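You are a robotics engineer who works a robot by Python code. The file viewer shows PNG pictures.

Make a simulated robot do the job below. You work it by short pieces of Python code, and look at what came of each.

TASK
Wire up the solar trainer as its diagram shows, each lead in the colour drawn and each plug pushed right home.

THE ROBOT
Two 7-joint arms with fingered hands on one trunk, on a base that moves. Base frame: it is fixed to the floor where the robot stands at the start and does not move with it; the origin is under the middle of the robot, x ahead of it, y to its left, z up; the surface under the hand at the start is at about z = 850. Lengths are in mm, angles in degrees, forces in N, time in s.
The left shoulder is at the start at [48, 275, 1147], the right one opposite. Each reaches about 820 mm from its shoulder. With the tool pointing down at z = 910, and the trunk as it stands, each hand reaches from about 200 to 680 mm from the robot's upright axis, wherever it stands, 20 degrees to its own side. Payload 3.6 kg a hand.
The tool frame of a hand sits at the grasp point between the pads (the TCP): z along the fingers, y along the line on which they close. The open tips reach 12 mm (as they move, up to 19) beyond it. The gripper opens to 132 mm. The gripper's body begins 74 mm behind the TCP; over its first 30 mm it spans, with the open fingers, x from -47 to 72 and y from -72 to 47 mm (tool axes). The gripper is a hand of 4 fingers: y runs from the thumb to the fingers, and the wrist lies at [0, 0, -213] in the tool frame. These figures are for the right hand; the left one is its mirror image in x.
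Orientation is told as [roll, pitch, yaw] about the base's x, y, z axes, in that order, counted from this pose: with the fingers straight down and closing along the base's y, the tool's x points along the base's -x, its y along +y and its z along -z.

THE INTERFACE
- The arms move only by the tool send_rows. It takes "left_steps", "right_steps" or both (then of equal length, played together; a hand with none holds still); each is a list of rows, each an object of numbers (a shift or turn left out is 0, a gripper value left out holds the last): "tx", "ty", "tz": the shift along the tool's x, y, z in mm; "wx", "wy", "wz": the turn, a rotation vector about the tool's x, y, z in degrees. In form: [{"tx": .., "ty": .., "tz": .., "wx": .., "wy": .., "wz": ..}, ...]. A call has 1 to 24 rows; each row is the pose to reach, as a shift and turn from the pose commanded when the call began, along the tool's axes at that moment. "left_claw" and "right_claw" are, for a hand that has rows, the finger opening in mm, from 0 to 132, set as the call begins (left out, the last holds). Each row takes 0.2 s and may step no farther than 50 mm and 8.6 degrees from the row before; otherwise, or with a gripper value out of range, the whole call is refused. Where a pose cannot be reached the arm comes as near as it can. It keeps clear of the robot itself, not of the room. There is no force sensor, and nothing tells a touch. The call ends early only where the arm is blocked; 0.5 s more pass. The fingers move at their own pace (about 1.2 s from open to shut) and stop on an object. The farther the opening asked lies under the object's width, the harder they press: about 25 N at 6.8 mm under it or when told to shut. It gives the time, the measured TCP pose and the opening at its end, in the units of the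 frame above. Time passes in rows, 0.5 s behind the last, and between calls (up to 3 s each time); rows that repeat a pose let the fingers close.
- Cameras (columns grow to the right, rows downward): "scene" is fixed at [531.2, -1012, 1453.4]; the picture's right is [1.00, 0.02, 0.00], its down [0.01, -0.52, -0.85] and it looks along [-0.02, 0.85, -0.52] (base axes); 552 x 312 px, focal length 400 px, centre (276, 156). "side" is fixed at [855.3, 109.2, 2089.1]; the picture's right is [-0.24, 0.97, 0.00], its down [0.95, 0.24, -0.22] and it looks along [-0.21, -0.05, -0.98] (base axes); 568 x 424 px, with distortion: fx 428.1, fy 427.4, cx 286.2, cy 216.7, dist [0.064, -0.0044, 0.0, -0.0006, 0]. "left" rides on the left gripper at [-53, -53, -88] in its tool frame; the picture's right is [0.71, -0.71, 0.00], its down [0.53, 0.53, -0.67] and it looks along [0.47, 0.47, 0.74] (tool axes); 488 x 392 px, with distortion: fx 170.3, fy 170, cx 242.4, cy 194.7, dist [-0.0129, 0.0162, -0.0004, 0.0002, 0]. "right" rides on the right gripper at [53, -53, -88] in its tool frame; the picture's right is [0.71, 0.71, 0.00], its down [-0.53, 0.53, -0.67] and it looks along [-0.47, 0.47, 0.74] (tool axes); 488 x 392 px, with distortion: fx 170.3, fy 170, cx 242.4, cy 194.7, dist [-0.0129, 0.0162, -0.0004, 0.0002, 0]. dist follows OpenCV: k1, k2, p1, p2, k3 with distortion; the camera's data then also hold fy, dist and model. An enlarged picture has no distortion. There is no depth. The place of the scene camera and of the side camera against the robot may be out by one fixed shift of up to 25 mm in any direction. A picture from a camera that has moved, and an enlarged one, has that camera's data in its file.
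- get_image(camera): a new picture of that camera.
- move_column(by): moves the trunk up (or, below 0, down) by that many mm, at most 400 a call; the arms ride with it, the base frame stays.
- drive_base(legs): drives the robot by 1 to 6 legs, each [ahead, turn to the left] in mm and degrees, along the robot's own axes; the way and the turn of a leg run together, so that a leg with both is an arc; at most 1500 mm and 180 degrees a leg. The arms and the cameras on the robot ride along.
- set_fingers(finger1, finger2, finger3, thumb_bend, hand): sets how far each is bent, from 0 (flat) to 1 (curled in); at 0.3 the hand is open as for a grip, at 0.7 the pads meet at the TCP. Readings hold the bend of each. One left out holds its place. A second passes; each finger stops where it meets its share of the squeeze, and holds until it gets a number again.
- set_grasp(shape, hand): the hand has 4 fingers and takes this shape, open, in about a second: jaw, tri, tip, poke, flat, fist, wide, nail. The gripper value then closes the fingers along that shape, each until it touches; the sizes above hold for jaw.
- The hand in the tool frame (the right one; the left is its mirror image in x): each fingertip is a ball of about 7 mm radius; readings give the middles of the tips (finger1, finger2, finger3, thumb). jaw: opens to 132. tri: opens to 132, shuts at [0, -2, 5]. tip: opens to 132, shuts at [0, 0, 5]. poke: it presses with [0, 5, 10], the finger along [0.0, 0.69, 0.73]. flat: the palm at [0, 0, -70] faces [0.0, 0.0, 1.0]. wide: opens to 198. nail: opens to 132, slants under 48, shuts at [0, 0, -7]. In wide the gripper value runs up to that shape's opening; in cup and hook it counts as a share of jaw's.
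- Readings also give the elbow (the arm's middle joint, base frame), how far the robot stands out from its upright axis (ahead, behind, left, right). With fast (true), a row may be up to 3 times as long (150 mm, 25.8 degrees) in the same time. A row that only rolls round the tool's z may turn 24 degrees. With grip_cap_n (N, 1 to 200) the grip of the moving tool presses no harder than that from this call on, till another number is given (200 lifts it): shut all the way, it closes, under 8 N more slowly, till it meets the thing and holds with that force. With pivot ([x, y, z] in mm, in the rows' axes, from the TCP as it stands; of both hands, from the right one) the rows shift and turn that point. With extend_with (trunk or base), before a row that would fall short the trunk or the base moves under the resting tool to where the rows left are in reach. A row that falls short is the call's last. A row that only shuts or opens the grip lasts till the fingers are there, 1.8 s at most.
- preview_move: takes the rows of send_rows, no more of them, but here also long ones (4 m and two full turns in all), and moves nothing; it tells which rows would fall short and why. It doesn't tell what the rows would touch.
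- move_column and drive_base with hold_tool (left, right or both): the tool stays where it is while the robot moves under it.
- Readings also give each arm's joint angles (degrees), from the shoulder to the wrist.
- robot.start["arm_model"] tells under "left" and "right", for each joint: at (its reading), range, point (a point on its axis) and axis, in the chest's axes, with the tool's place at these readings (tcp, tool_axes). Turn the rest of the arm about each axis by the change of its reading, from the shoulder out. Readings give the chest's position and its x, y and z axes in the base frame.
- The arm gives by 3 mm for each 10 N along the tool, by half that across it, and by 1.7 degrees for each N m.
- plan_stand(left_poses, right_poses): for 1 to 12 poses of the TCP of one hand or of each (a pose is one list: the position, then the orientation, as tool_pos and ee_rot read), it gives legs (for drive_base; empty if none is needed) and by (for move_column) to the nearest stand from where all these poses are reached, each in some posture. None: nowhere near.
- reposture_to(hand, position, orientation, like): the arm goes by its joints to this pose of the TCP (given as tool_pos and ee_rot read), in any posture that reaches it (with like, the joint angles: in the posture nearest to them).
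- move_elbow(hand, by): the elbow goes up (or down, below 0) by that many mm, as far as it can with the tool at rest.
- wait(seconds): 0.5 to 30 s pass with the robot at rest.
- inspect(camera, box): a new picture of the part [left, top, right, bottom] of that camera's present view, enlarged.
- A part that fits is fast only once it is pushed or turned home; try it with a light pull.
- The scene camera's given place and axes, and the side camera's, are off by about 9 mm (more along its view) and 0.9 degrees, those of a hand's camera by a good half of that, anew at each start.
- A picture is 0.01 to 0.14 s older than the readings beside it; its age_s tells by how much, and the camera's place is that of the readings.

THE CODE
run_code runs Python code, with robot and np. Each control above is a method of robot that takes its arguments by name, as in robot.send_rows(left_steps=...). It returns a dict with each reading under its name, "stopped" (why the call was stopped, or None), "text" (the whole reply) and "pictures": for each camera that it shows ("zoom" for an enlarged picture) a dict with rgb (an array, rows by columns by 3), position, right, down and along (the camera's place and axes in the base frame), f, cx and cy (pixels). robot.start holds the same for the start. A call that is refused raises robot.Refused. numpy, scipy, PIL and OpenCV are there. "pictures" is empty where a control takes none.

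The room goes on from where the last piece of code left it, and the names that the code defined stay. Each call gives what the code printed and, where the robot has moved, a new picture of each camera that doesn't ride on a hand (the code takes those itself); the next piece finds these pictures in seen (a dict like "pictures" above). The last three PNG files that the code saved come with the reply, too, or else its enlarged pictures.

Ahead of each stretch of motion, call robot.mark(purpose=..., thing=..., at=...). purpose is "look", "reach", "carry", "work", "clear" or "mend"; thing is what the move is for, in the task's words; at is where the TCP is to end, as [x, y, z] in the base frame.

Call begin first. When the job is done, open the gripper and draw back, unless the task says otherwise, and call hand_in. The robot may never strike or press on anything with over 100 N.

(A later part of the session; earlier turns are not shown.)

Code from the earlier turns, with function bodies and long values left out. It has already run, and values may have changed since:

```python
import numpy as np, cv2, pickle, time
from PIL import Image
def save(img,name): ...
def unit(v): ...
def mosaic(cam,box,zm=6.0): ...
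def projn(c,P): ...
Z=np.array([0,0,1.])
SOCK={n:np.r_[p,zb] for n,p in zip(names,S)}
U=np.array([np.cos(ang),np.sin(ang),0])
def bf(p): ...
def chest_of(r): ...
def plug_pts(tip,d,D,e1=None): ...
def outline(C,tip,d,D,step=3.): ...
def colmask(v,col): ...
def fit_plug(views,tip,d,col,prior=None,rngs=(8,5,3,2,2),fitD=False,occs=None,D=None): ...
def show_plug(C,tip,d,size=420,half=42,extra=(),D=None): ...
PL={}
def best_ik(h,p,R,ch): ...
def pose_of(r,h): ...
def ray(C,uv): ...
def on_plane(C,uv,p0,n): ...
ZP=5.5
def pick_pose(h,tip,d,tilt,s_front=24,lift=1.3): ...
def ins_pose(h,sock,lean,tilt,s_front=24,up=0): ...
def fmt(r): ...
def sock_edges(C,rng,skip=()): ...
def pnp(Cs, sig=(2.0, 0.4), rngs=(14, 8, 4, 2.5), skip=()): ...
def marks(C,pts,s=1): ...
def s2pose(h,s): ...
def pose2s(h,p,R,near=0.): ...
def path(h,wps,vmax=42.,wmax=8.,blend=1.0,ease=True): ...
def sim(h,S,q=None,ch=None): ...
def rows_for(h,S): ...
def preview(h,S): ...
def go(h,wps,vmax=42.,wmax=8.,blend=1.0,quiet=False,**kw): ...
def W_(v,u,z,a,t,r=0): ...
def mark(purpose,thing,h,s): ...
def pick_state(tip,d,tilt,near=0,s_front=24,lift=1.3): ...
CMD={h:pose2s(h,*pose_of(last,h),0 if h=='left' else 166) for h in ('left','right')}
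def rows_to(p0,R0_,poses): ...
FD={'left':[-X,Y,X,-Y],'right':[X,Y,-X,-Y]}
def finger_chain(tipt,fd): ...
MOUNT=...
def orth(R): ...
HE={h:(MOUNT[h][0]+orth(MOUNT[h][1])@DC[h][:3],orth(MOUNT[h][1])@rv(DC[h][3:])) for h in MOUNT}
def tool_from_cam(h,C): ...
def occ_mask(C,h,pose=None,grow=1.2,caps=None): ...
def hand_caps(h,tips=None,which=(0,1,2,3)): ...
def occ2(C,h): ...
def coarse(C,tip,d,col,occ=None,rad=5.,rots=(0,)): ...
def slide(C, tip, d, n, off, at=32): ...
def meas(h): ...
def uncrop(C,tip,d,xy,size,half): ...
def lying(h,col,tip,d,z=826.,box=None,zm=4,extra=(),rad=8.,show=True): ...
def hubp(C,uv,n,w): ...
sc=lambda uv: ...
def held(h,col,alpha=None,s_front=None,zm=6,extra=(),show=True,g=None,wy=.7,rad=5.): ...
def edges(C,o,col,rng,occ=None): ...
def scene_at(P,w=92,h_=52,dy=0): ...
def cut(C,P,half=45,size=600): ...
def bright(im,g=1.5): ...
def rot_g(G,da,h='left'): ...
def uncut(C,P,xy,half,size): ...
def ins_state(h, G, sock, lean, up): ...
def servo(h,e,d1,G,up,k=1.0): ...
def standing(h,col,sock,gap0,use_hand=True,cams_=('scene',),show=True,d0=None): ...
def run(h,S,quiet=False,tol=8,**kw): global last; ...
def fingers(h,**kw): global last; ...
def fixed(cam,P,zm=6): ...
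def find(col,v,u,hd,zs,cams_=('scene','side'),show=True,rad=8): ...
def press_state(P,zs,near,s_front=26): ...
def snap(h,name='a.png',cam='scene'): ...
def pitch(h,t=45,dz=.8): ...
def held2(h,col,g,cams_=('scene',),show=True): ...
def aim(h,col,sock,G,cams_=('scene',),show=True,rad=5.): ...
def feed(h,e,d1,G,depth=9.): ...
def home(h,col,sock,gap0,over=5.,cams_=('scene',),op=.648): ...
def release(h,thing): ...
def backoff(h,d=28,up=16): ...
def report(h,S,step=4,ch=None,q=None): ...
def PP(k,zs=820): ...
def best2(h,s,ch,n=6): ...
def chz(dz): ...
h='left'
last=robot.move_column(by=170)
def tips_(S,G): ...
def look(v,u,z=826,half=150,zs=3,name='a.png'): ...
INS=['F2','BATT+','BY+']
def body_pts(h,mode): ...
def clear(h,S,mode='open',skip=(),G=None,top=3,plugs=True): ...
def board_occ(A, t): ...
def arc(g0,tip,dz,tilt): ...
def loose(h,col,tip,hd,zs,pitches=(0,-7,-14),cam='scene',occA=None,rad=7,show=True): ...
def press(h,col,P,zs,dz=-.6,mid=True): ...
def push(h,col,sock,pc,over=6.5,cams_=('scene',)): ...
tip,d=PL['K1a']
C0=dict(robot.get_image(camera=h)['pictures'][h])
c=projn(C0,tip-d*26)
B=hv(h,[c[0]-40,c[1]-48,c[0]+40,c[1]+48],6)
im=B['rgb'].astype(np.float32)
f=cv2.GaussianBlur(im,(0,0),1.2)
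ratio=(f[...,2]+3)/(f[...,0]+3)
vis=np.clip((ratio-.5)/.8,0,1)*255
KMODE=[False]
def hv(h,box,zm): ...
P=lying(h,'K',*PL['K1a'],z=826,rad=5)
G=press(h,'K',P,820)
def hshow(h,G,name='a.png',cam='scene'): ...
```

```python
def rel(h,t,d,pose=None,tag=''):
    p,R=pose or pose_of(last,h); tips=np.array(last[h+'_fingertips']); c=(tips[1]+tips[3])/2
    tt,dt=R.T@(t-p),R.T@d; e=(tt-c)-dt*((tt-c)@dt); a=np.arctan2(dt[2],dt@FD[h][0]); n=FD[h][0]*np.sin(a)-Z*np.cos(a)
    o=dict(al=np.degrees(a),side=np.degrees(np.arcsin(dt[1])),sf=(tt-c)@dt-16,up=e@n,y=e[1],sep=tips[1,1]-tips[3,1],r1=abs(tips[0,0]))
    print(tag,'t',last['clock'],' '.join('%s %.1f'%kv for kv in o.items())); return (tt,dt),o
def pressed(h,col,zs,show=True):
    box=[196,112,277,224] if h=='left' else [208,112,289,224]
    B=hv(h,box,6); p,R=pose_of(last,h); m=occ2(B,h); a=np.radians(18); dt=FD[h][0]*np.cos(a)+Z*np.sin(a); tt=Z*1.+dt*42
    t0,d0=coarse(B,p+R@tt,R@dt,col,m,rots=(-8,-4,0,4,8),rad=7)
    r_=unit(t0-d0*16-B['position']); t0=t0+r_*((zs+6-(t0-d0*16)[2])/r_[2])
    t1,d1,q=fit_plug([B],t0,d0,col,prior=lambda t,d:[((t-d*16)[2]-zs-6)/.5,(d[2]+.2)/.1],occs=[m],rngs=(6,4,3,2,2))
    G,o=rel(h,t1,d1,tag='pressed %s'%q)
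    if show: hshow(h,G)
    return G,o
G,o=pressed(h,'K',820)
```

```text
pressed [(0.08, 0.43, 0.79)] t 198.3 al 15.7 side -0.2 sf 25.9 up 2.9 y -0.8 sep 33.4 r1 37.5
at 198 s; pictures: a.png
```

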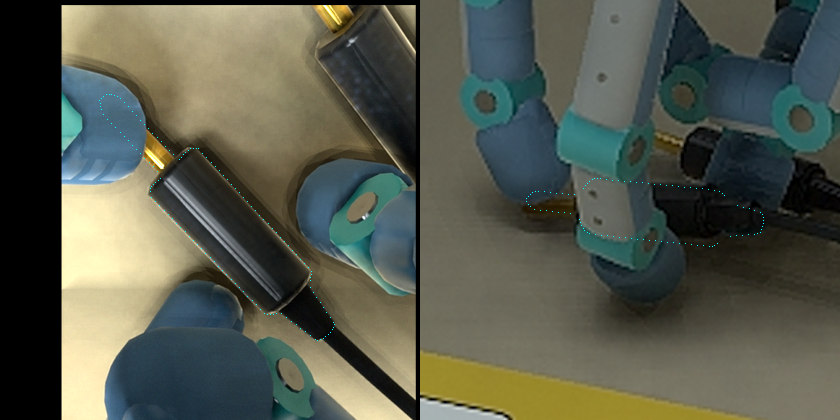

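```python
fingers(h,finger2=.677,thumb_bend=.677)
G,o=pressed(h,'K',820,show=False)
assert o['up']>1.5
pitch(h,45,2.0)
def cradled(h,col,alpha=47,sf=25,up=4.5,cam='scene',show=True,rad=7,g=None,occA=None):
    box=[196,112,277,224] if h=='left' else [208,112,289,224]
    B=hv(h,box,6); p,R=pose_of(last,h); m=occ2(B,h); tips=np.array(last[h+'_fingertips']); c=(tips[1]+tips[3])/2; cw=p+R@c
    a=np.radians(alpha); dt=FD[h][0]*np.cos(a)+Z*np.sin(a); n=FD[h][0]*np.sin(a)-Z*np.cos(a); tt=c+n*up+dt*(16+sf)
    if g is not None: tt,dt=g
    t0,d0=coarse(B,p+R@tt,R@dt,col,m,rots=(-8,-4,0,4,8),rad=rad)
    def pr(t,d):
        e=(cw-t)-d*((cw-t)@d); return np.r_[(R[:,1]@e)/.5,(e+R@n*up)/4.,(d@R[:,1])/.06,(d-R@dt)/.25]
    t1,d1,q=fit_plug([B],t0,d0,col,prior=pr,occs=[m],rngs=(6,4,3,2,2))
    G,o=rel(h,t1,d1,tag='held %s'%q)
    if show: hshow(h,G,cam=cam)
    return G,o
G,o=cradled(h,'K')
```

```text
t 199.6 f1 r 36.1 z 4.8 | f2 11.9 z 5.3 | th -11.7 z 6.2 [0.52, 0.67, 1.0, 0.67]
pressed [(0.21, 0.23, 0.82)] t 199.6 al 18.4 side -3.7 sf 25.7 up 4.5 y -0.6 sep 23.6 r1 36.1
t 201.7 at [481.9 547.2 831. ] [168.6  45.3   0.3] err [-1.7  0.6  1.7] q [ 37  64 -78  77 -83  89 109]
held [(0.79, 0.78, 0.49)] t 201.7 al 38.9 side -2.3 sf 25.0 up 1.1 y 1.0 sep 23.2 r1 38.1
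at 202 s; pictures: scene, side, a.png
```

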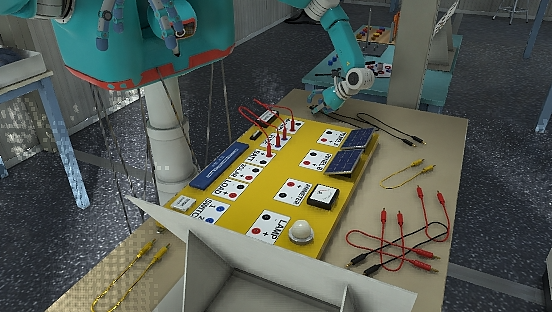

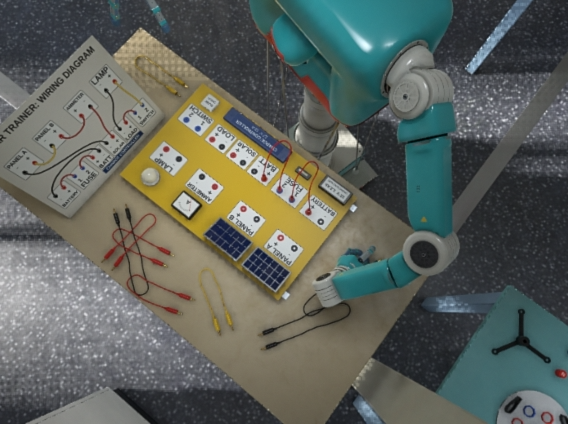

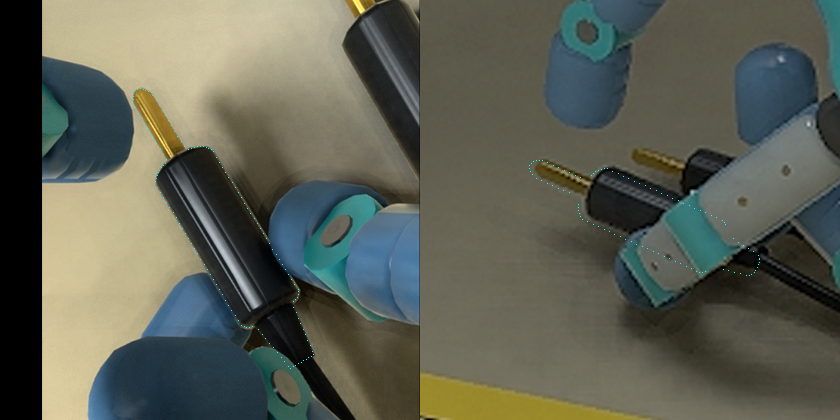

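```python
def held3(h,col,g,cams_=('scene',),show=True,occA=None,up=3.):
    box=[196,112,277,224] if h=='left' else [208,112,289,224]
    B=hv(h,box,6); p,R=pose_of(last,h); tips=np.array(last[h+'_fingertips']); c=(tips[1]+tips[3])/2; m=occ2(B,h)
    t0,d0=coarse(B,p+R@g[0],R@g[1],col,m,rots=(-8,-4,0,4,8),rad=6); cw=p+R@c; caps=hand_caps(h); f1=p+R@tips[0]
    def pr(t,d,w=1.):
        e=(cw-t)-d*((cw-t)@d); e1=(f1-t)-d*((f1-t)@d)
        return np.r_[(R[:,1]@e)/.5*w,e/5.,(d@R[:,1])/.06,(np.linalg.norm(e1)-12)/1.0*w]
    t1,d1,q=fit_plug([B],t0,d0,col,prior=pr,occs=[m],rngs=(6,4,3,2,2)); views=[B]; occs=[m]
    for cam in cams_:
        A=fixed(cam,t1-d1*26); front=[cp for cp in caps if np.linalg.norm(p+R@cp[1]-A['position'])<np.linalg.norm(t1-d1*35-A['position'])+3]
        mA=occ_mask(A,h,pose=(p,R),grow=1.0,caps=front).astype(np.uint8) if front else np.zeros(A['rgb'].shape[:2],np.uint8)
        if occA: mA=mA|occA(A,t1)
        views.append(A); occs.append(mA)
    G,o=rel(h,t1,d1,tag='grip %s'%q)
    if show: save(np.hstack([show_plug(B,t1,d1,size=420,half=38)]+[bright(show_plug(C,t1,d1,size=420,half=38),1.3) for C in views[1:]]),'a.png')
    return G,o
fingers(h,finger1=.613); G,o=held3(h,'K',rot_g(G,2))
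```

```text
t 202.6 f1 r 22.3 z 5.2 | f2 11.9 z 5.3 | th -11.3 z 4.8 [0.61, 0.67, 1.0, 0.67]
grip [(0.57, 0.52, 0.55)] t 202.6 al 45.1 side 0.0 sf 25.1 up 1.2 y 0.5 sep 23.2 r1 22.3
at 203 s; pictures: scene, side, a.png
```

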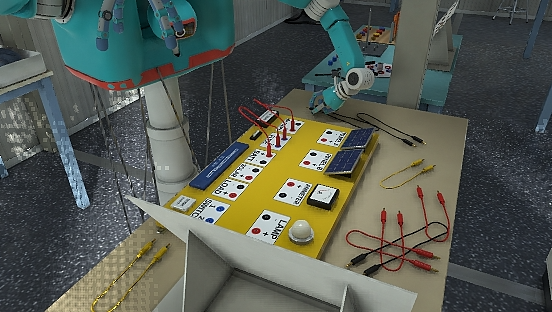

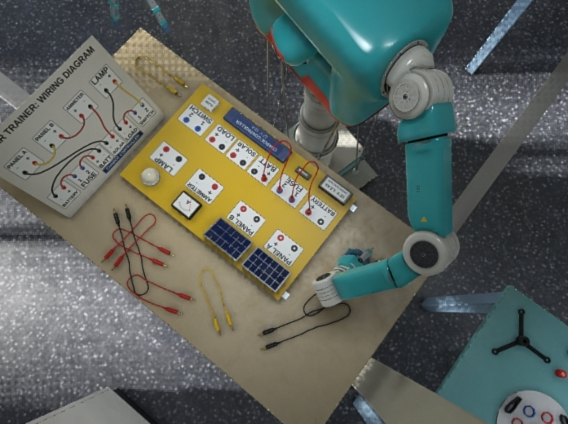

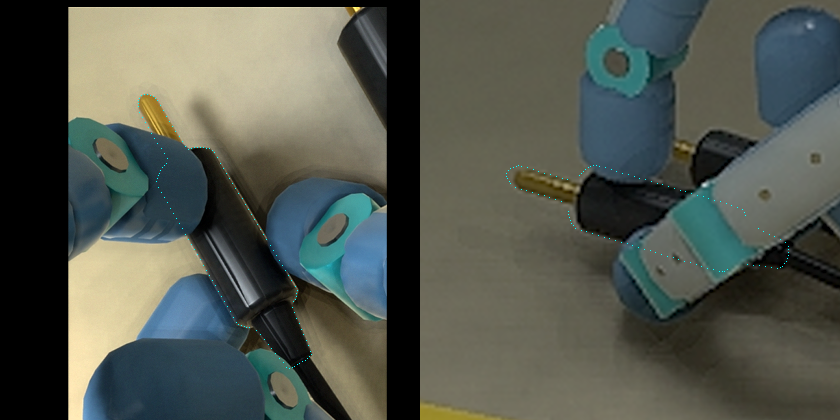

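```python
fingers(h,finger2=.69,thumb_bend=.69); G,o=held3(h,'K',G)
hs=ins_state(h,G,'BY-',95,8); print(bf(hs[:3]),hs[3:])
wps=[W_(484,540,872,162,32),W_(485,460,925,122,-15),hs+np.r_[U*10+Z*20,0,0,0],hs]
S=path(h,[CMD[h]]+wps); _=report(h,S,3); print(preview(h,S), clear(h,S[1:],'grip',G=G,top=4))
```

```text
t 203.9 f1 r 22.3 z 5.2 | f2 10.4 z 7.3 | th -8.9 z 5.4 [0.61, 0.67, 1.0, 0.68]
grip [(0.64, 0.34, 0.38)] t 203.9 al 46.0 side -9.6 sf 24.8 up 2.8 y 1.0 sep 19.3 r1 22.3
[482.06 386.06 899.24] [ 95.   -43.98   9.55]
rows 16 max err 0.0 min margin 8
[484 545 841] [167.  42.] [ 39  67 -80  83 -84  86 112] 0.0 elbow [ 453  634 1203] wrist [ 625  512 1004]
[484 523 883] [154.  22.] [ 41  81 -80 112 -99  72 119] 0.0 elbow [ 428  671 1266] wrist [ 558  487 1085]
[485 493 903] [138.   4.] [  36   90  -77  129 -116   60  118] 0.0 elbow [ 398  691 1294] wrist [ 497  482 1121]
[485 462 922] [123. -13.] [  27   97  -73  136 -127   40  108] 0.0 elbow [ 366  706 1322] wrist [ 458  505 1134]
[483 425 922] [107. -31.] [ 27  97 -78 129 -95  17  62] 0.0 elbow [ 365  706 1320] wrist [ 466  537 1109]
[482 386 899] [ 95. -44.] [ 19  86 -69 116 -49  25   7] 0.0 elbow [ 372  702 1260] wrist [ 495  539 1054]
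[482 386 899] [ 95. -44.] [ 19  86 -69 116 -49  25   7] 0.0 elbow [ 372  702 1260] wrist [ 495  539 1054]
every row is in reach [(8.0, 'board', 14, 'pin'), (31.9, 'BY+', 14, 'c5'), (33.3, 'table', 0, 'plug'), (64.8, 'batt', 14, 'c4')]
at 204 s; pictures: scene, side, a.png
```

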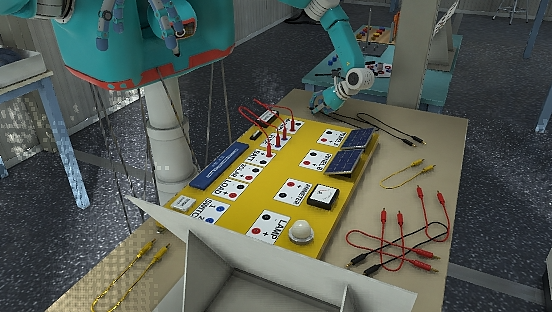

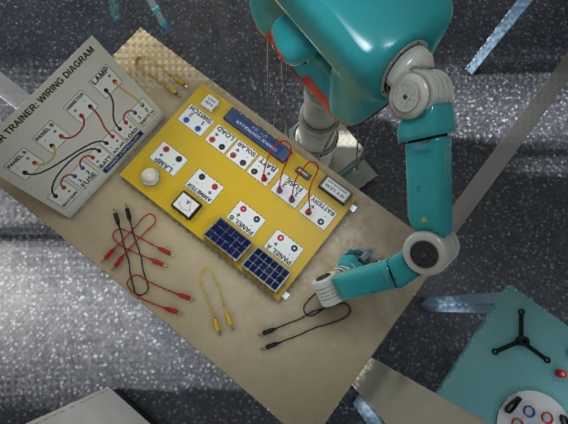

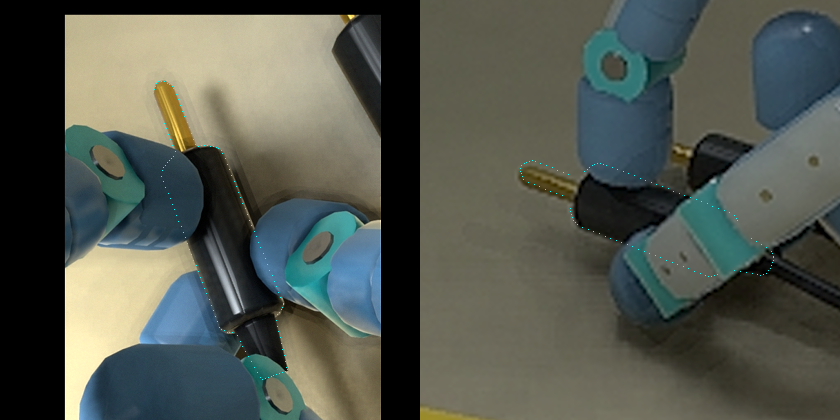

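```python
G,o=held3(h,'K',G)
```

```text
grip [(0.62, 0.35, 0.39)] t 203.9 al 45.9 side -9.6 sf 24.7 up 2.9 y 1.0 sep 19.3 r1 22.3
at 204 s; pictures: a.png
```

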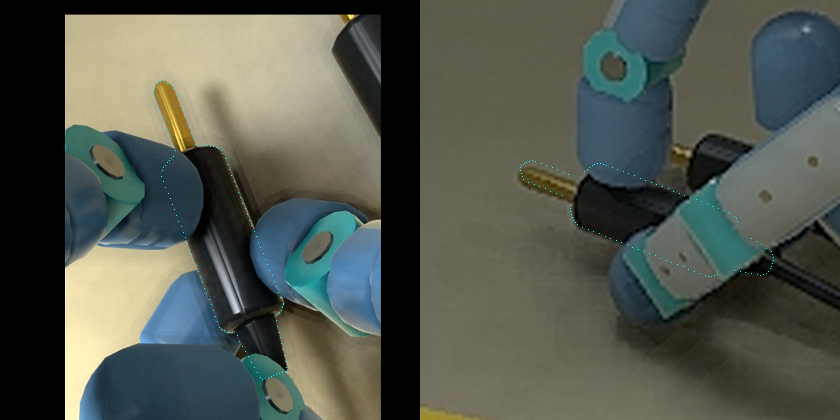

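```python
mark('carry','black lead to BATTERY -',h,hs)
go(h,wps)
e,d1,G,views=aim(h,'K','BY-',G); _=rel(h,SOCK['BY-']+e,d1)
```

```text
t 207.7 at [482.4 387.1 901.2] [ 95.2 -44.2   9.6] err [0.4 1.  2. ] q [ 19  87 -69 116 -48  25   6]
t 207.7 pnp [-0.7  0.1  1. ] 5 | tip-socket [0.21 0.77 9.79] lean [ 1.3 -1.4] [(0.93, 0.3, 0.4), (0.85, 0.59, 0.75)] | in hand [-29.9  -5.9  33. ] shift [ 0.2 -0.8 -0.3] off [-3.1  0.7 -2.6]
 t 207.7 al 47.4 side -10.7 sf 25.3 up 3.6 y 1.8 sep 18.9 r1 22.3
at 208 s; pictures: scene, side, a.png
```

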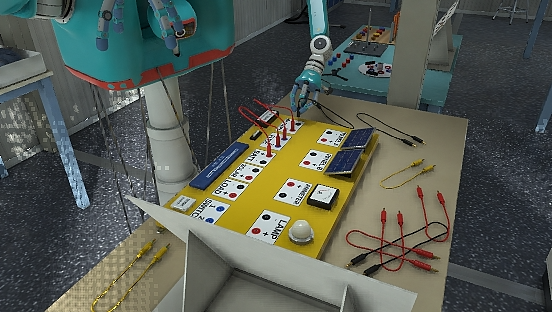

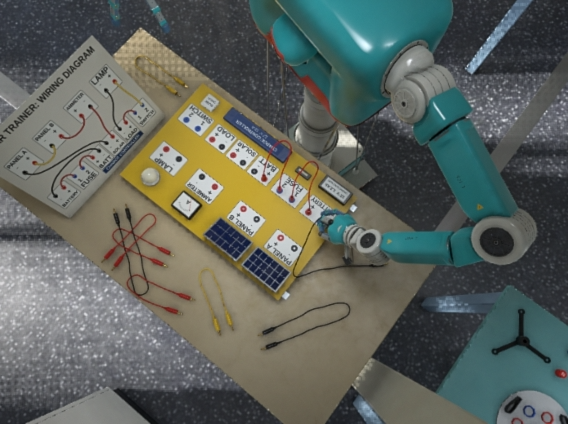

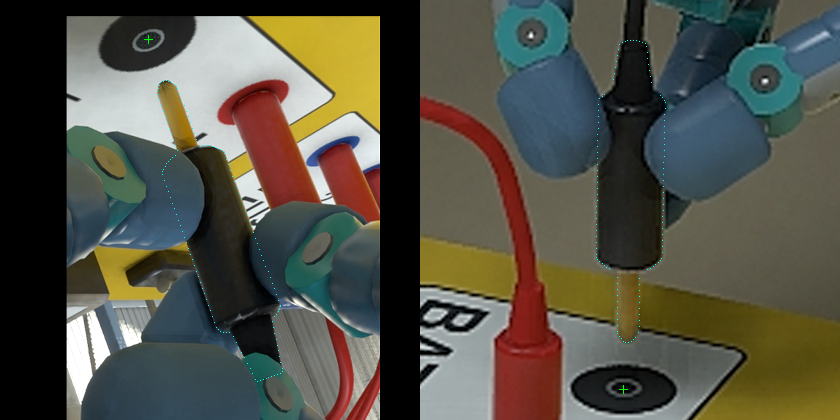

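```python
mark('work','black plug into BATTERY -',h,hs-[0,0,17,0,0,0])
feed(h,e,d1,G,depth=8.); t1,d1,gap,_=standing(h,'K','BY-',9.5)
```

```text
t 209.1 at [482.  385.7 884. ] [ 95.4 -42.5  10.7] err [-0.7  1.4  2.7] q [ 21  85 -72 114 -51  25  10]
t 209.1 BY- gap 10.54 lean [-0.27  2.48] [(0.32, 0.38, 0.21), (0.63, 0.56, 0.73)] pinch rel. socket [ 2.47 -2.11 34.12]
at 209 s; pictures: scene, side, a.png
```

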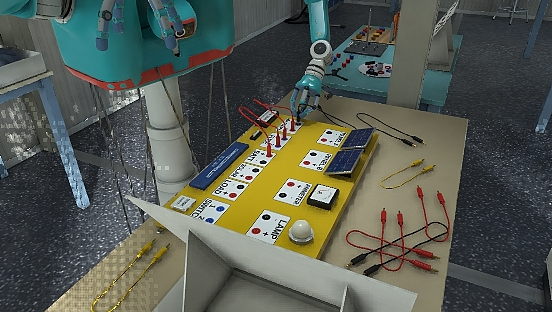

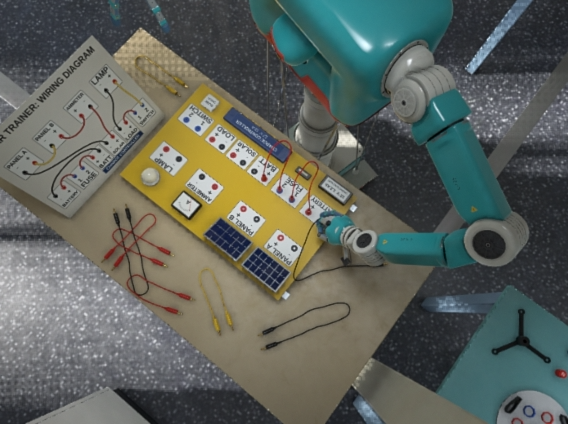

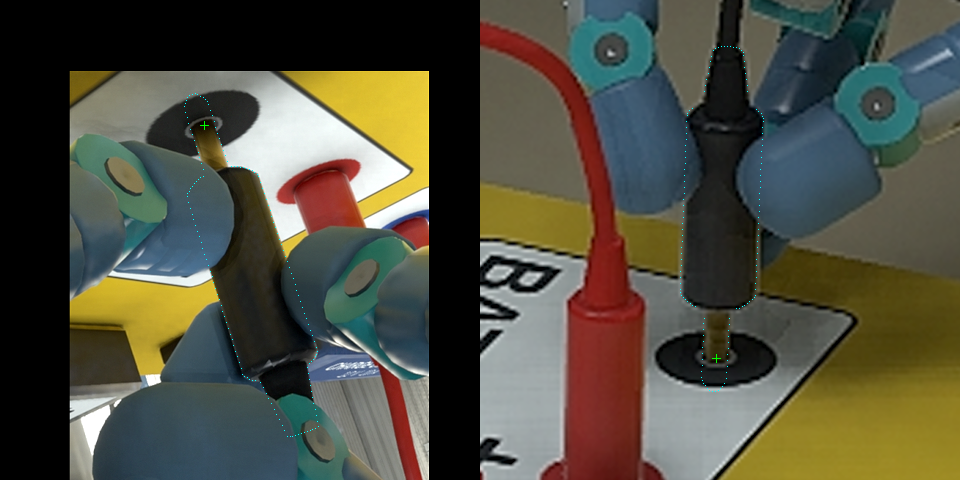

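```python
def home2(h,col,sock,gap0,cams_=('scene',),over=6.5):
    fingers(h,finger1=.57,finger2=.648,thumb_bend=.648)
    t1,d1,gap,(p,R)=standing(h,col,sock,gap0,cams_=cams_); i0=np.array(Image.open('a.png'))
    assert 3<gap<12.5 and abs(d1[2])>.99, 'plug not standing'
    pc=p+R[:,2]*ZP; top=t1-d1*(48+6.8)
    s1=CMD[h].copy(); s1[:3]+=top-pc; s1[5]=0
    a=CMD[h]*.5+s1*.5; a[5]=CMD[h][5]*.6
    run(h,[a,s1],quiet=True)
    t1,d1,gap,(p,R)=standing(h,col,sock,gap,cams_=cams_,d0=d1); i0=np.array(Image.open('a.png'))
    pc=p+R[:,2]*ZP; off=pc-(t1-d1*(48+6.8)); print('tips off the shoulder place',bf(off))
    assert 3<gap<12.5 and abs(d1[2])>.99 and np.linalg.norm(off)<3.2, 'plug not standing'
    fingers(h,finger2=.695,thumb_bend=.695)
    t1,d1,gap,_=push(h,col,sock,pc,over,cams_); i1=np.array(Image.open('a.png'))
    save(cv2.resize(np.vstack([i0,i1]),None,fx=.75,fy=.75,interpolation=cv2.INTER_AREA),'a.png')
    if sock not in INS: INS.append(sock)
    return gap
gap=home2(h,'K','BY-',10.5)
look(560,540,half=170,name='b.png')
```

```text
t 210.3 f1 r 29.8 z 5.0 | f2 16.7 z 6.7 | th -17.0 z 5.6 [0.56, 0.64, 1.0, 0.64]
t 210.3 BY- gap 10.59 lean [-0.73  2.19] [(0.51, 0.81, 0.19), (0.63, 0.98, 0.8)] pinch rel. socket [ 2.16 -1.92 32.98]
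t 211.1 BY- gap 10.66 lean [0.94 3.78] [(0.38, 0.78, 0.75), (0.6, 0.9, 0.87)] pinch rel. socket [-1.15  1.6  49.6 ]
tips off the shoulder place [-1.89 -1.91  0.23]
t 211.9 f1 r 29.8 z 5.0 | f2 7.8 z 4.6 | th -8.8 z 5.6 [0.56, 0.69, 1.0, 0.69]
t 214.2 at [481.3 387.1 888.3] [ 95.4 -42.7   0.1] err [0.4 0.3 1.6] q [ 19  87 -73 120 -58  13   8]
t 214.2 BY- gap -3.41 lean [-0.95  2.7 ] [(0.0, 0.44, 0.0), (0.05, 0.65, 0.0)] pinch rel. socket [ 1.09 -0.26 38.24]
at 214 s; pictures: scene, side, a.png, b.png
```

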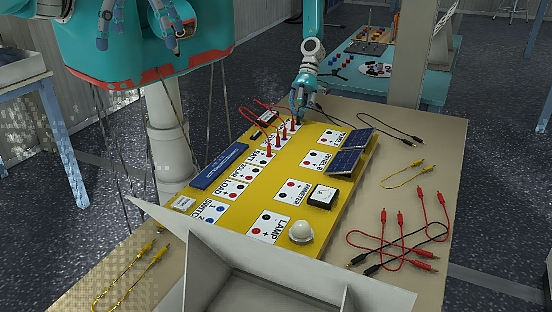

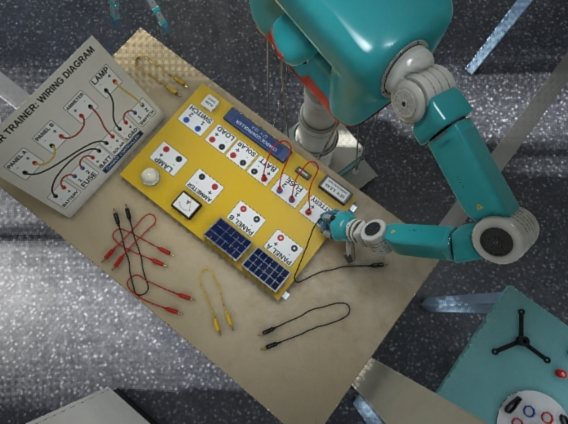

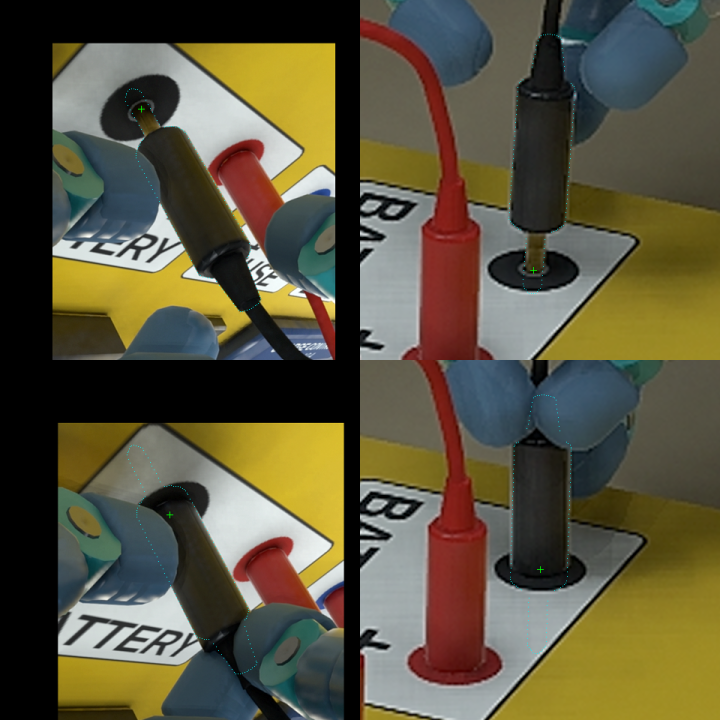

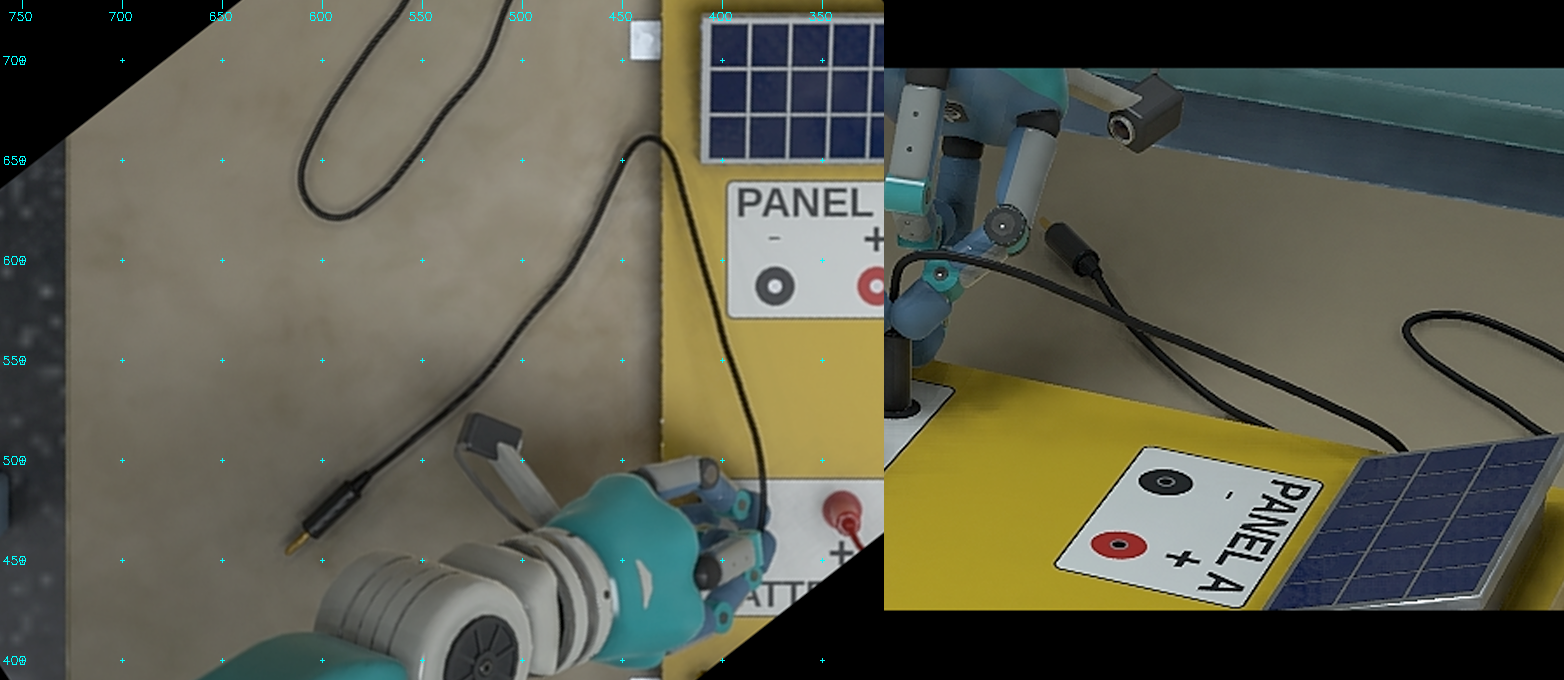

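```python
P=find('K',454,618,134,820,cams_=('scene','side'))
g=press_state(P,820,120); hov=g+[0,0,24,0,0,0]
wps=[backoff(h,34,12),hov+np.r_[-U*50+Z*38,-12,-14,0],hov]
S=path(h,[CMD[h]]+wps); _=report(h,S,0); print(preview(h,S), clear(h,S[2:],'open'))
assert np.linalg.norm(bf(P[0])[:2]-[454,618])<6
release(h,'black plug in BATTERY -')
mark('reach','other plug of the black lead, for BATT -',h,hov)
go(h,wps)
P=lying(h,'K',P[0],unit([P[1][0],P[1][1],0]),z=826,rad=5)
```

```text
found tip [453.04 618.36 825.73] heading 134.1 pitch 0.1 mid z 825.7 [(1.0, 0.97, 0.5), (0.8, 1.0, 0.83)]
rows 10 max err 0.0 min margin 17
every row is in reach [(25.7, 'table', 7, 'c5'), (45.9, 'board', 0, 'c5'), (57.1, 'BY-', 0, 'c5')]
t 215.3 f1 r 38.2 z 4.6 | f2 16.1 z 5.1 | th -15.6 z 5.2 [0.51, 0.64, 1.0, 0.64]
t 217.9 at [480.7 588.7 853.5] [133.9   5.    0.1] err [-1.5  0.5  0.8] q [  33   94  -88  116 -114   43   99]
lying: moved [ 0.5  -0.12  0.1 ] heading 134.3 (was 134.1) [(1.0, 0.43, 0.0)]
at 218 s; pictures: scene, side, b.png, a.png
```

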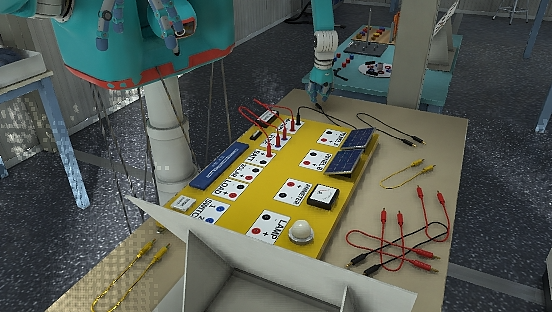

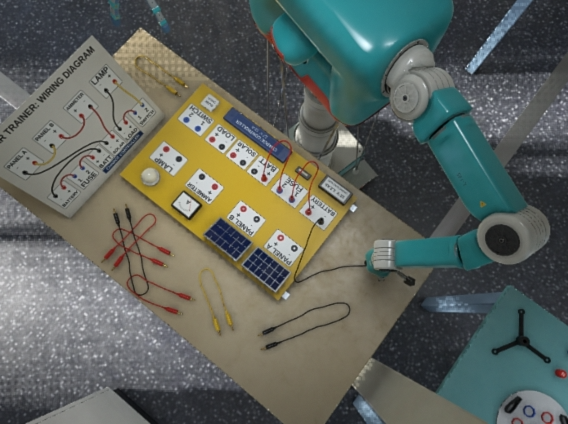

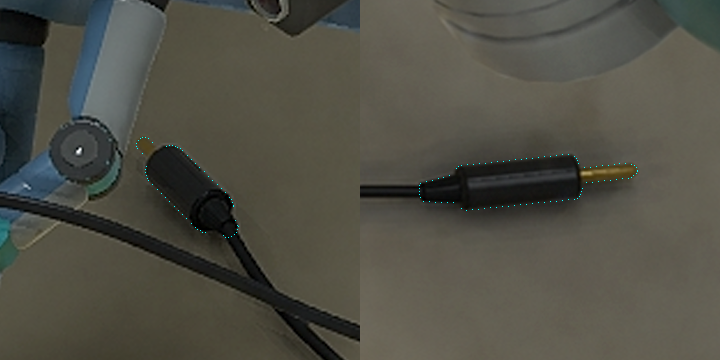

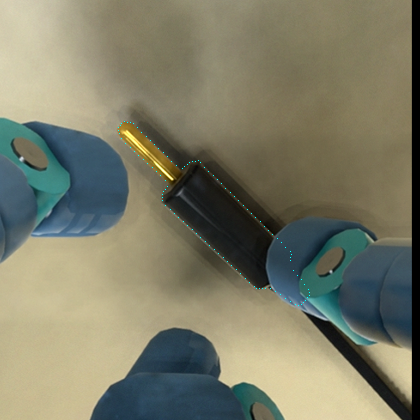

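```python
def press(h,col,P,zs,dz=-.6):
    tgt=press_state(P,zs,CMD[h][3]); err=(CMD[h]-meas(h))[:3]; tgt[:2]+=err[:2]; tgt[2]+=np.clip(err[2],-2.5,1.5)*.8+dz
    a=tgt.copy(); a[2]+=7.2
    run(h,list(path(h,[CMD[h],a],vmax=14))+[a*.5+tgt*.5,tgt])
    return pressed(h,col,zs)
G,o=press(h,'K',P,820)
assert o['up']>2 and abs(o['y'])<3 and 22<o['sf']<29
fingers(h,finger2=.677,thumb_bend=.677)
G,o=pressed(h,'K',820)
assert o['up']>2
pitch(h,45,2.0); G,o=cradled(h,'K',42)
```

```text
t 219.2 at [483.7 588.5 828.3] [134.4   5.2   0.1] err [-0.7  0.8  0.9] q [  32   90  -88  111 -115   42  100]
pressed [(0.18, 0.51, 0.32)] t 219.2 al 15.9 side -4.1 sf 27.2 up 1.5 y 3.1 sep 31.7 r1 38.2
Traceback (most recent call last):
  File "code144", line 7, in <module>
    assert o['up']>2 and abs(o['y'])<3 and 22<o['sf']<29
           ^^^^^^^^^^^^^^^^^^^^^^^^^^^^^^^^^^^^^^^^^^^^^
AssertionError
at 220 s; pictures: scene, side, a.png
```

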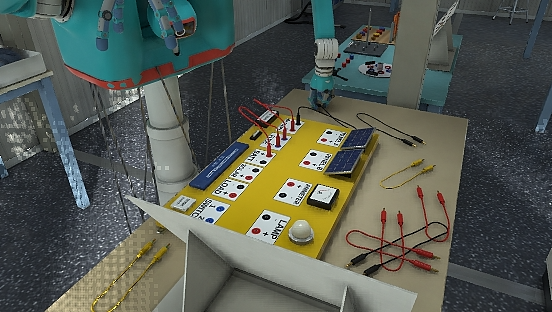

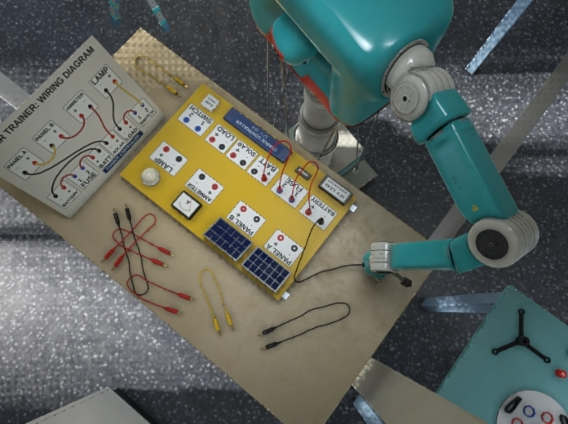

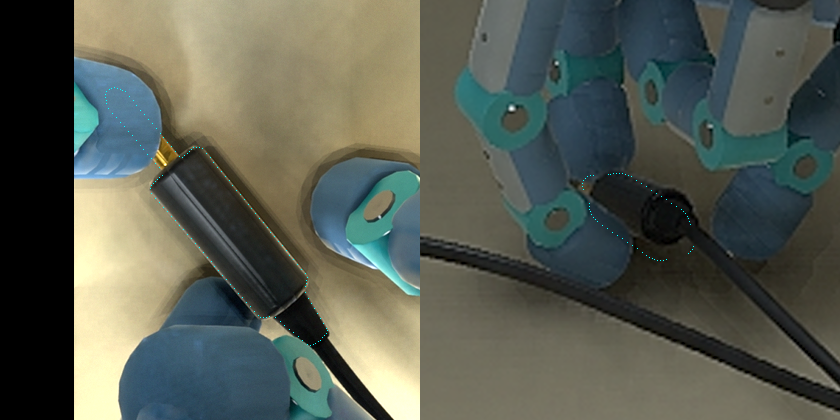

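```python
def views2(h,t,d,cams_=('scene',),occA=None):
    box=[196,112,277,224] if h=='left' else [208,112,289,224]
    B=hv(h,box,6); p,R=pose_of(last,h); views=[B]; occs=[occ2(B,h)]; caps=hand_caps(h)
    for cam in cams_:
        A=fixed(cam,t-d*26); front=[cp for cp in caps if np.linalg.norm(p+R@cp[1]-A['position'])<np.linalg.norm(t-d*35-A['position'])+3]
        mA=occ_mask(A,h,pose=(p,R),grow=1.0,caps=front).astype(np.uint8) if front else np.zeros(A['rgb'].shape[:2],np.uint8)
        if occA: mA=mA|occA(A,t)
        views.append(A); occs.append(mA)
    return views,occs
def showv(views,t,d,half=38):
    save(np.hstack([show_plug(views[0],t,d,size=420,half=half)]+[bright(show_plug(C,t,d,size=420,half=half),1.4) for C in views[1:]]),'a.png')
def pressed(h,col,zs,show=True,cams_=('scene',),occA=None):
    p,R=pose_of(last,h); a=np.radians(19); dt=FD[h][0]*np.cos(a)+Z*np.sin(a); tt=Z*1.+dt*42
    views,occs=views2(h,p+R@tt,R@dt,cams_,occA); B=views[0]
    ta,da=coarse(B,p+R@tt,R@dt,col,occs[0],rots=(-8,-4,0,4,8),rad=7)
    ta,da,q=fit_plug([B],ta,da,col,prior=lambda t,d:[((t-d*16)[2]-zs-6)/.5,(d[2]+.22)/.05],occs=occs[:1],rngs=(6,4,3,2))
    best=None
    for pt in (14,7,0):
        r1=unit(ta-da*16-B['position']); r2=unit(ta-da*48-B['position'])
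        f=B['position']+r1*((zs+6-B['position'][2])/r1[2]); b=B['position']+r2*((zs+6+32*np.sin(np.radians(pt))-B['position'][2])/r2[2]); d0=unit(f-b)
        t1,d1,q=fit_plug(views,f+d0*16,d0,col,prior=lambda t,d:[((t-d*16)[2]-zs-6)/.6,(d[2]-d0[2])/.03],occs=occs,rngs=(3,2.5,2))
        sc=sum(a[1]*2+max(a[2],0) for a in q)
        if best is None or sc>best[0]+.1: best=(sc,t1,d1,q,pt)
    _,t1,d1,q,pt=best; G,o=rel(h,t1,d1,tag='pressed(%d) %s'%(pt,q))
    if show: showv(views,t1,d1)
    return G,o
G,o=pressed(h,'K',820); i0=np.array(Image.open('a.png'))
fingers(h,finger2=.677,thumb_bend=.677)
G,o=pressed(h,'K',820)
assert o['up']>2
pitch(h,45,2.0); G,o=cradled(h,'K',42); save(np.vstack([i0,np.array(Image.open('a.png'))]),'a.png')
```

```text
pressed(14) [(0.01, 0.47, 0.51), (0.17, 0.68, 0.0)] t 219.2 al 20.7 side -1.9 sf 27.0 up 4.0 y 2.1 sep 31.7 r1 38.2
t 220.6 f1 r 38.2 z 4.6 | f2 11.6 z 5.0 | th -11.8 z 5.5 [0.51, 0.67, 1.0, 0.67]
pressed(14) [(0.19, 0.47, 0.53), (0.0, 0.34, 0.0)] t 220.6 al 19.5 side -0.3 sf 27.0 up 3.7 y 1.0 sep 23.4 r1 38.2
t 222.6 at [484.1 588.  831. ] [134.1  45.    0.2] err [-0.3  0.3  1.6] q [  45   66  -94   90 -101   86   98]
held [(0.55, 0.68, 0.59)] t 222.6 al 42.3 side -2.3 sf 26.5 up 3.0 y 1.0 sep 23.4 r1 38.2
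at 223 s; pictures: scene, side, a.png
```

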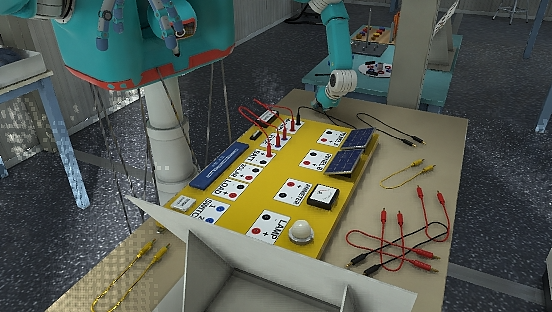

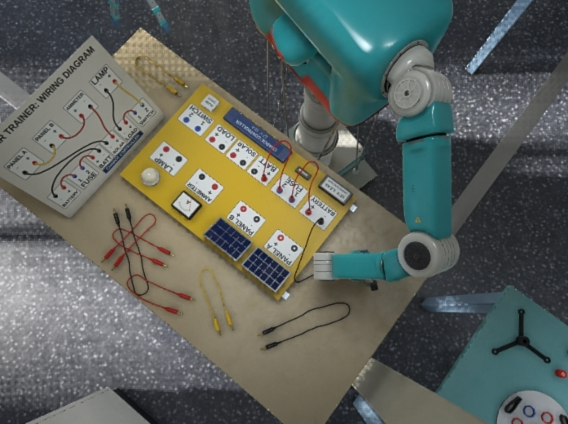

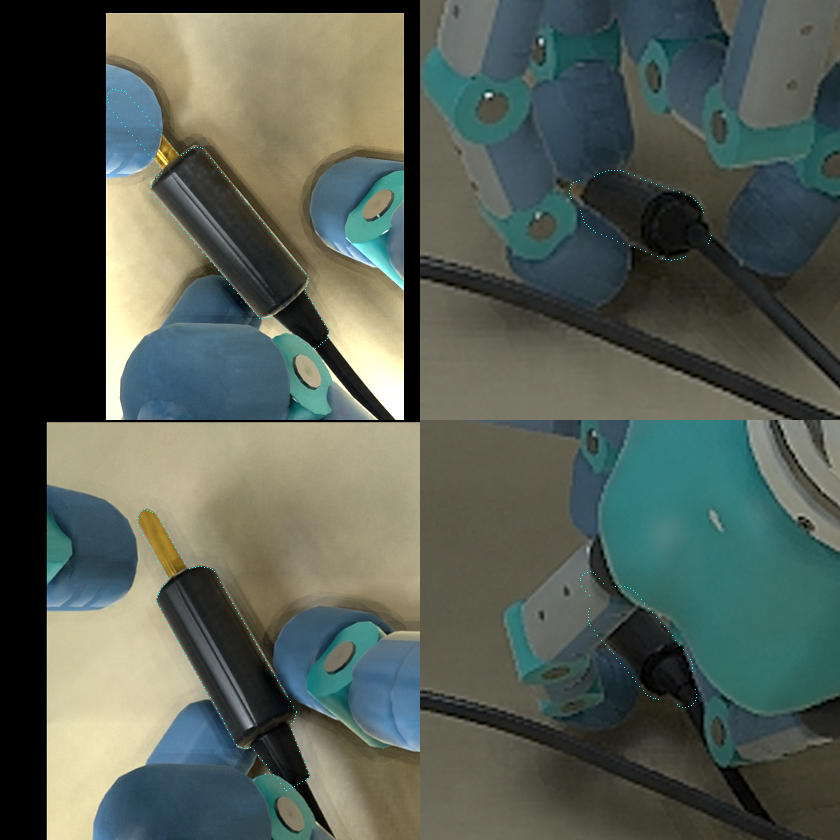

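```python
fingers(h,finger1=.614); G,o=held3(h,'K',rot_g(G,3),show=False)
assert o['up']>.5
fingers(h,finger2=.69,thumb_bend=.69); G,o=held3(h,'K',G)
for ln in (-25,-10,0,12):
    s=ins_state(h,G,'BATT-',ln,8); r=best2(h,s,chest_of(last)); print(ln,r[0].round(),round(r[1],1),round(r[2]),clear(h,[s,s-[0,0,16,0,0,0]],'open',skip=('board','table')))
hs=ins_state(h,G,'BATT-',-8,8)
wps=[W_(484,580,880,130,33),W_(500,540,1010,85,-15),W_(450,390,1120,25,-42),W_(410,200,1135,0,-44),W_(440,135,1030,-8,-44),hs+[0,0,30,0,0,0],hs]
S=path(h,[CMD[h]]+wps); _=report(h,S,3); print(preview(h,S[:24]), clear(h,S[1:],'grip',G=G,top=4))
print([int(np.linalg.norm(s[:3]-SOCK['BY-']-Z*42)) for s in S])
```

```text
t 223.5 f1 r 22.4 z 6.1 | f2 11.6 z 5.0 | th -11.8 z 5.5 [0.6, 0.67, 1.0, 0.67]
grip [(0.57, 0.52, 0.54)] t 223.5 al 46.3 side -1.6 sf 26.3 up 2.5 y 0.8 sep 23.4 r1 22.4
t 225.0 f1 r 22.9 z 5.1 | f2 8.7 z 5.2 | th -6.8 z 3.1 [0.6, 0.69, 1.0, 0.69]
grip [(0.0, 0.13, 0.0)] t 225.0 al 72.2 side 2.5 sf 15.9 up 10.9 y 0.5 sep 15.5 r1 22.9
-25 [ 70.  26. -92.  93. -90.  72. -22.] 0.0 43 [(-3.1, 'BATT+', 1, 'c4'), (49.4, 'F2', 1, 'c3'), (49.7, 'ctrl', 1, 'c11')]
-10 [ 67.  28. -90.  95. -92.  70.  -8.] 0.0 45 [(-8.7, 'BATT+', 1, 'c4'), (43.8, 'F2', 1, 'c3'), (53.1, 'ctrl', 1, 'c11')]
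0 [ 65.  30. -88.  97. -94.  68.   2.] 0.0 47 [(-7.4, 'BATT+', 1, 'c4'), (42.6, 'F2', 1, 'c3'), (55.5, 'ctrl', 1, 'c5')]
12 [ 63.  32. -86.  99. -97.  66.  14.] 0.0 45 [(-0.9, 'BATT+', 1, 'c4'), (43.9, 'F2', 1, 'c3'), (52.8, 'ctrl', 1, 'c5')]
rows 30 max err 0.0 min margin 13
[484 585 845] [133.  41.] [  47   69  -94   96 -102   84   99] 0.0 elbow [ 466  631 1226] wrist [ 582  480 1009]
[488 571 911] [119.  22.] [  48   89  -90  122 -111   72   94] 0.0 elbow [ 415  683 1308] wrist [ 527  500 1113]
[494 556 958] [103.   4.] [  45  105  -85  131 -107   54   71] 0.0 elbow [ 356  703 1369] wrist [ 497  540 1176]
[ 498  539 1005] [ 86. -13.] [ 45 115 -83 128 -76  42  25] 0.0 elbow [ 316  703 1408] wrist [ 501  588 1218]
[ 483  490 1046] [ 65. -24.] [ 49 115 -78 128 -58  53  -2] 0.0 elbow [ 320  702 1407] wrist [ 521  571 1246]
[ 465  436 1086] [ 43. -34.] [ 54 106 -72 127 -50  69 -12] 0.0 elbow [ 359  698 1385] wrist [ 554  519 1268]
[ 444  360 1122] [ 21. -42.] [ 63  88 -68 126 -47  82  -9] 0.0 elbow [ 443  661 1343] wrist [ 580  414 1284]
[ 419  239 1131] [  5. -44.] [ 76  59 -73 120 -48  82   1] 0.0 elbow [ 543  539 1315] wrist [ 568  252 1289]
[ 433  152 1055] [ -6. -44.] [ 79  35 -83  98 -53  83 -11] 0.0 elbow [ 568  418 1278] wrist [ 582  136 1213]
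[462 137 943] [ -8. -24.] [ 77  30 -94  97 -76  68  -9] 0.0 elbow [ 565  397 1255] wrist [ 551  131 1142]
[469 137 888] [ -8. -18.] [ 73  28 -97  96 -87  63  -6] 0.0 elbow [ 558  394 1227] wrist [ 536  137 1096]
every row is in reach [(4.2, 'BATT+', 28, 'c4'), (8.0, 'board', 28, 'pin'), (38.0, 'table', 28, 'pin'), (54.0, 'F2', 28, 'c3')]
[202, 193, 187, 183, 181, 180, 180, 183, 186, 189, 188, 185, 185, 187, 192, 200, 210, 222, 234, 247, 265, 288, 303, 298, 290, 281, 267, 257, 251, 251]
at 225 s; pictures: scene, side, a.png
```

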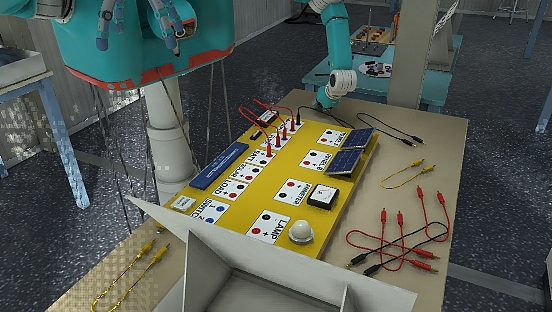

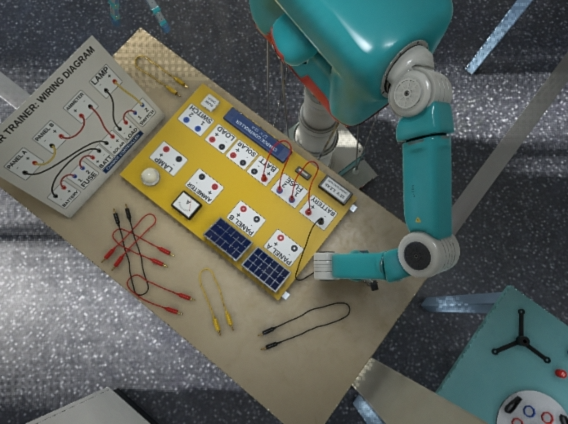

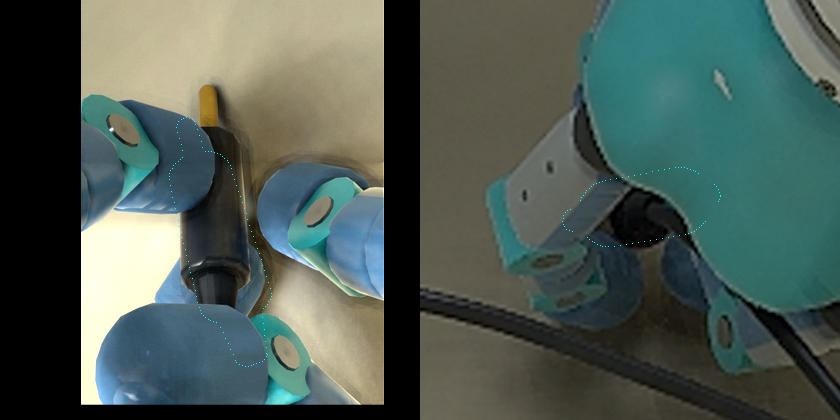

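```python
mark('mend','other plug of the black lead, for BATT -',h,CMD[h])
fingers(h,finger1=.512,finger2=.677,thumb_bend=.677)
G,o=cradled(h,'K',44,rad=9); i0=np.array(Image.open('a.png'))
```

```text
t 226.5 f1 r 37.9 z 4.9 | f2 10.7 z 6.3 | th -12.7 z 5.2 [0.51, 0.67, 1.0, 0.67]
held [(0.57, 0.74, 0.57)] t 226.5 al 47.8 side -4.6 sf 28.3 up 1.9 y 1.2 sep 23.4 r1 37.9
at 227 s; pictures: scene, side, a.png
```

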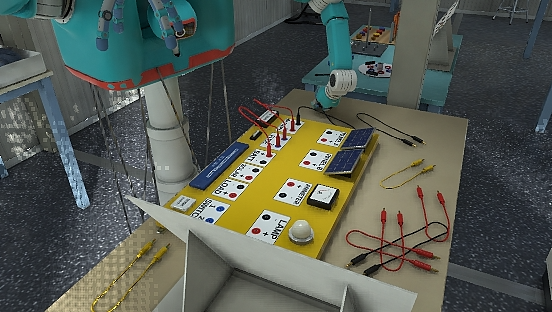

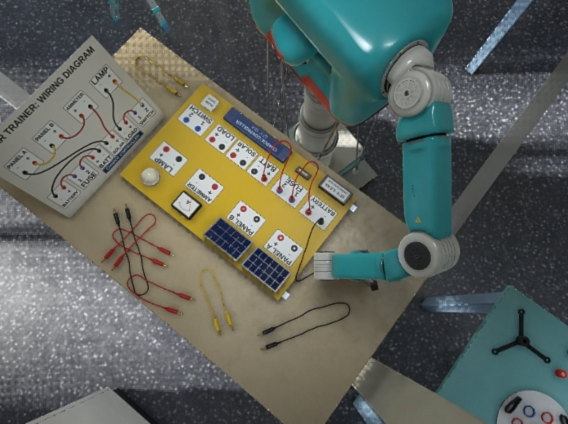

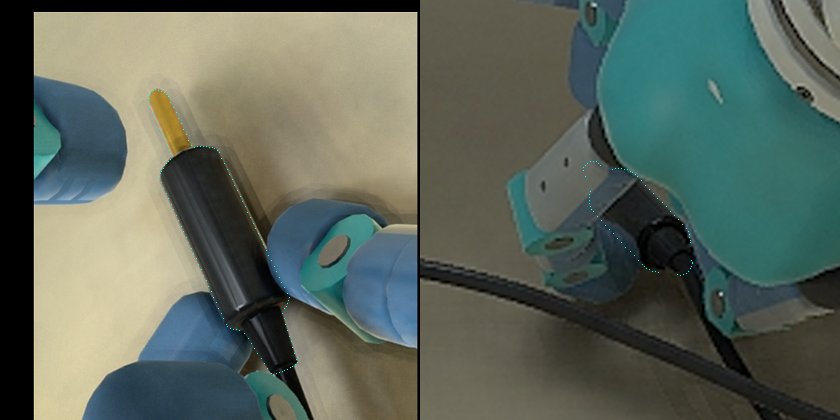

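```python
fingers(h,finger1=.617); G,o=held3(h,'K',G,show=False)
assert o['up']>.5
fingers(h,finger2=.682,thumb_bend=.682); G,o=held3(h,'K',G)
```

```text
t 227.5 f1 r 21.7 z 5.1 | f2 12.4 z 6.9 | th -10.2 z 5.8 [0.61, 0.66, 1.0, 0.68]
grip [(0.57, 0.45, 0.66)] t 227.5 al 47.9 side -7.4 sf 28.4 up 1.5 y 0.7 sep 22.6 r1 21.7
t 228.4 f1 r 21.7 z 5.1 | f2 10.3 z 4.7 | th -10.8 z 5.7 [0.61, 0.68, 1.0, 0.69]
grip [(0.57, 0.46, 0.63)] t 228.4 al 47.8 side -1.7 sf 29.1 up 2.3 y 0.6 sep 21.1 r1 21.7
at 228 s; pictures: scene, side, a.png
```

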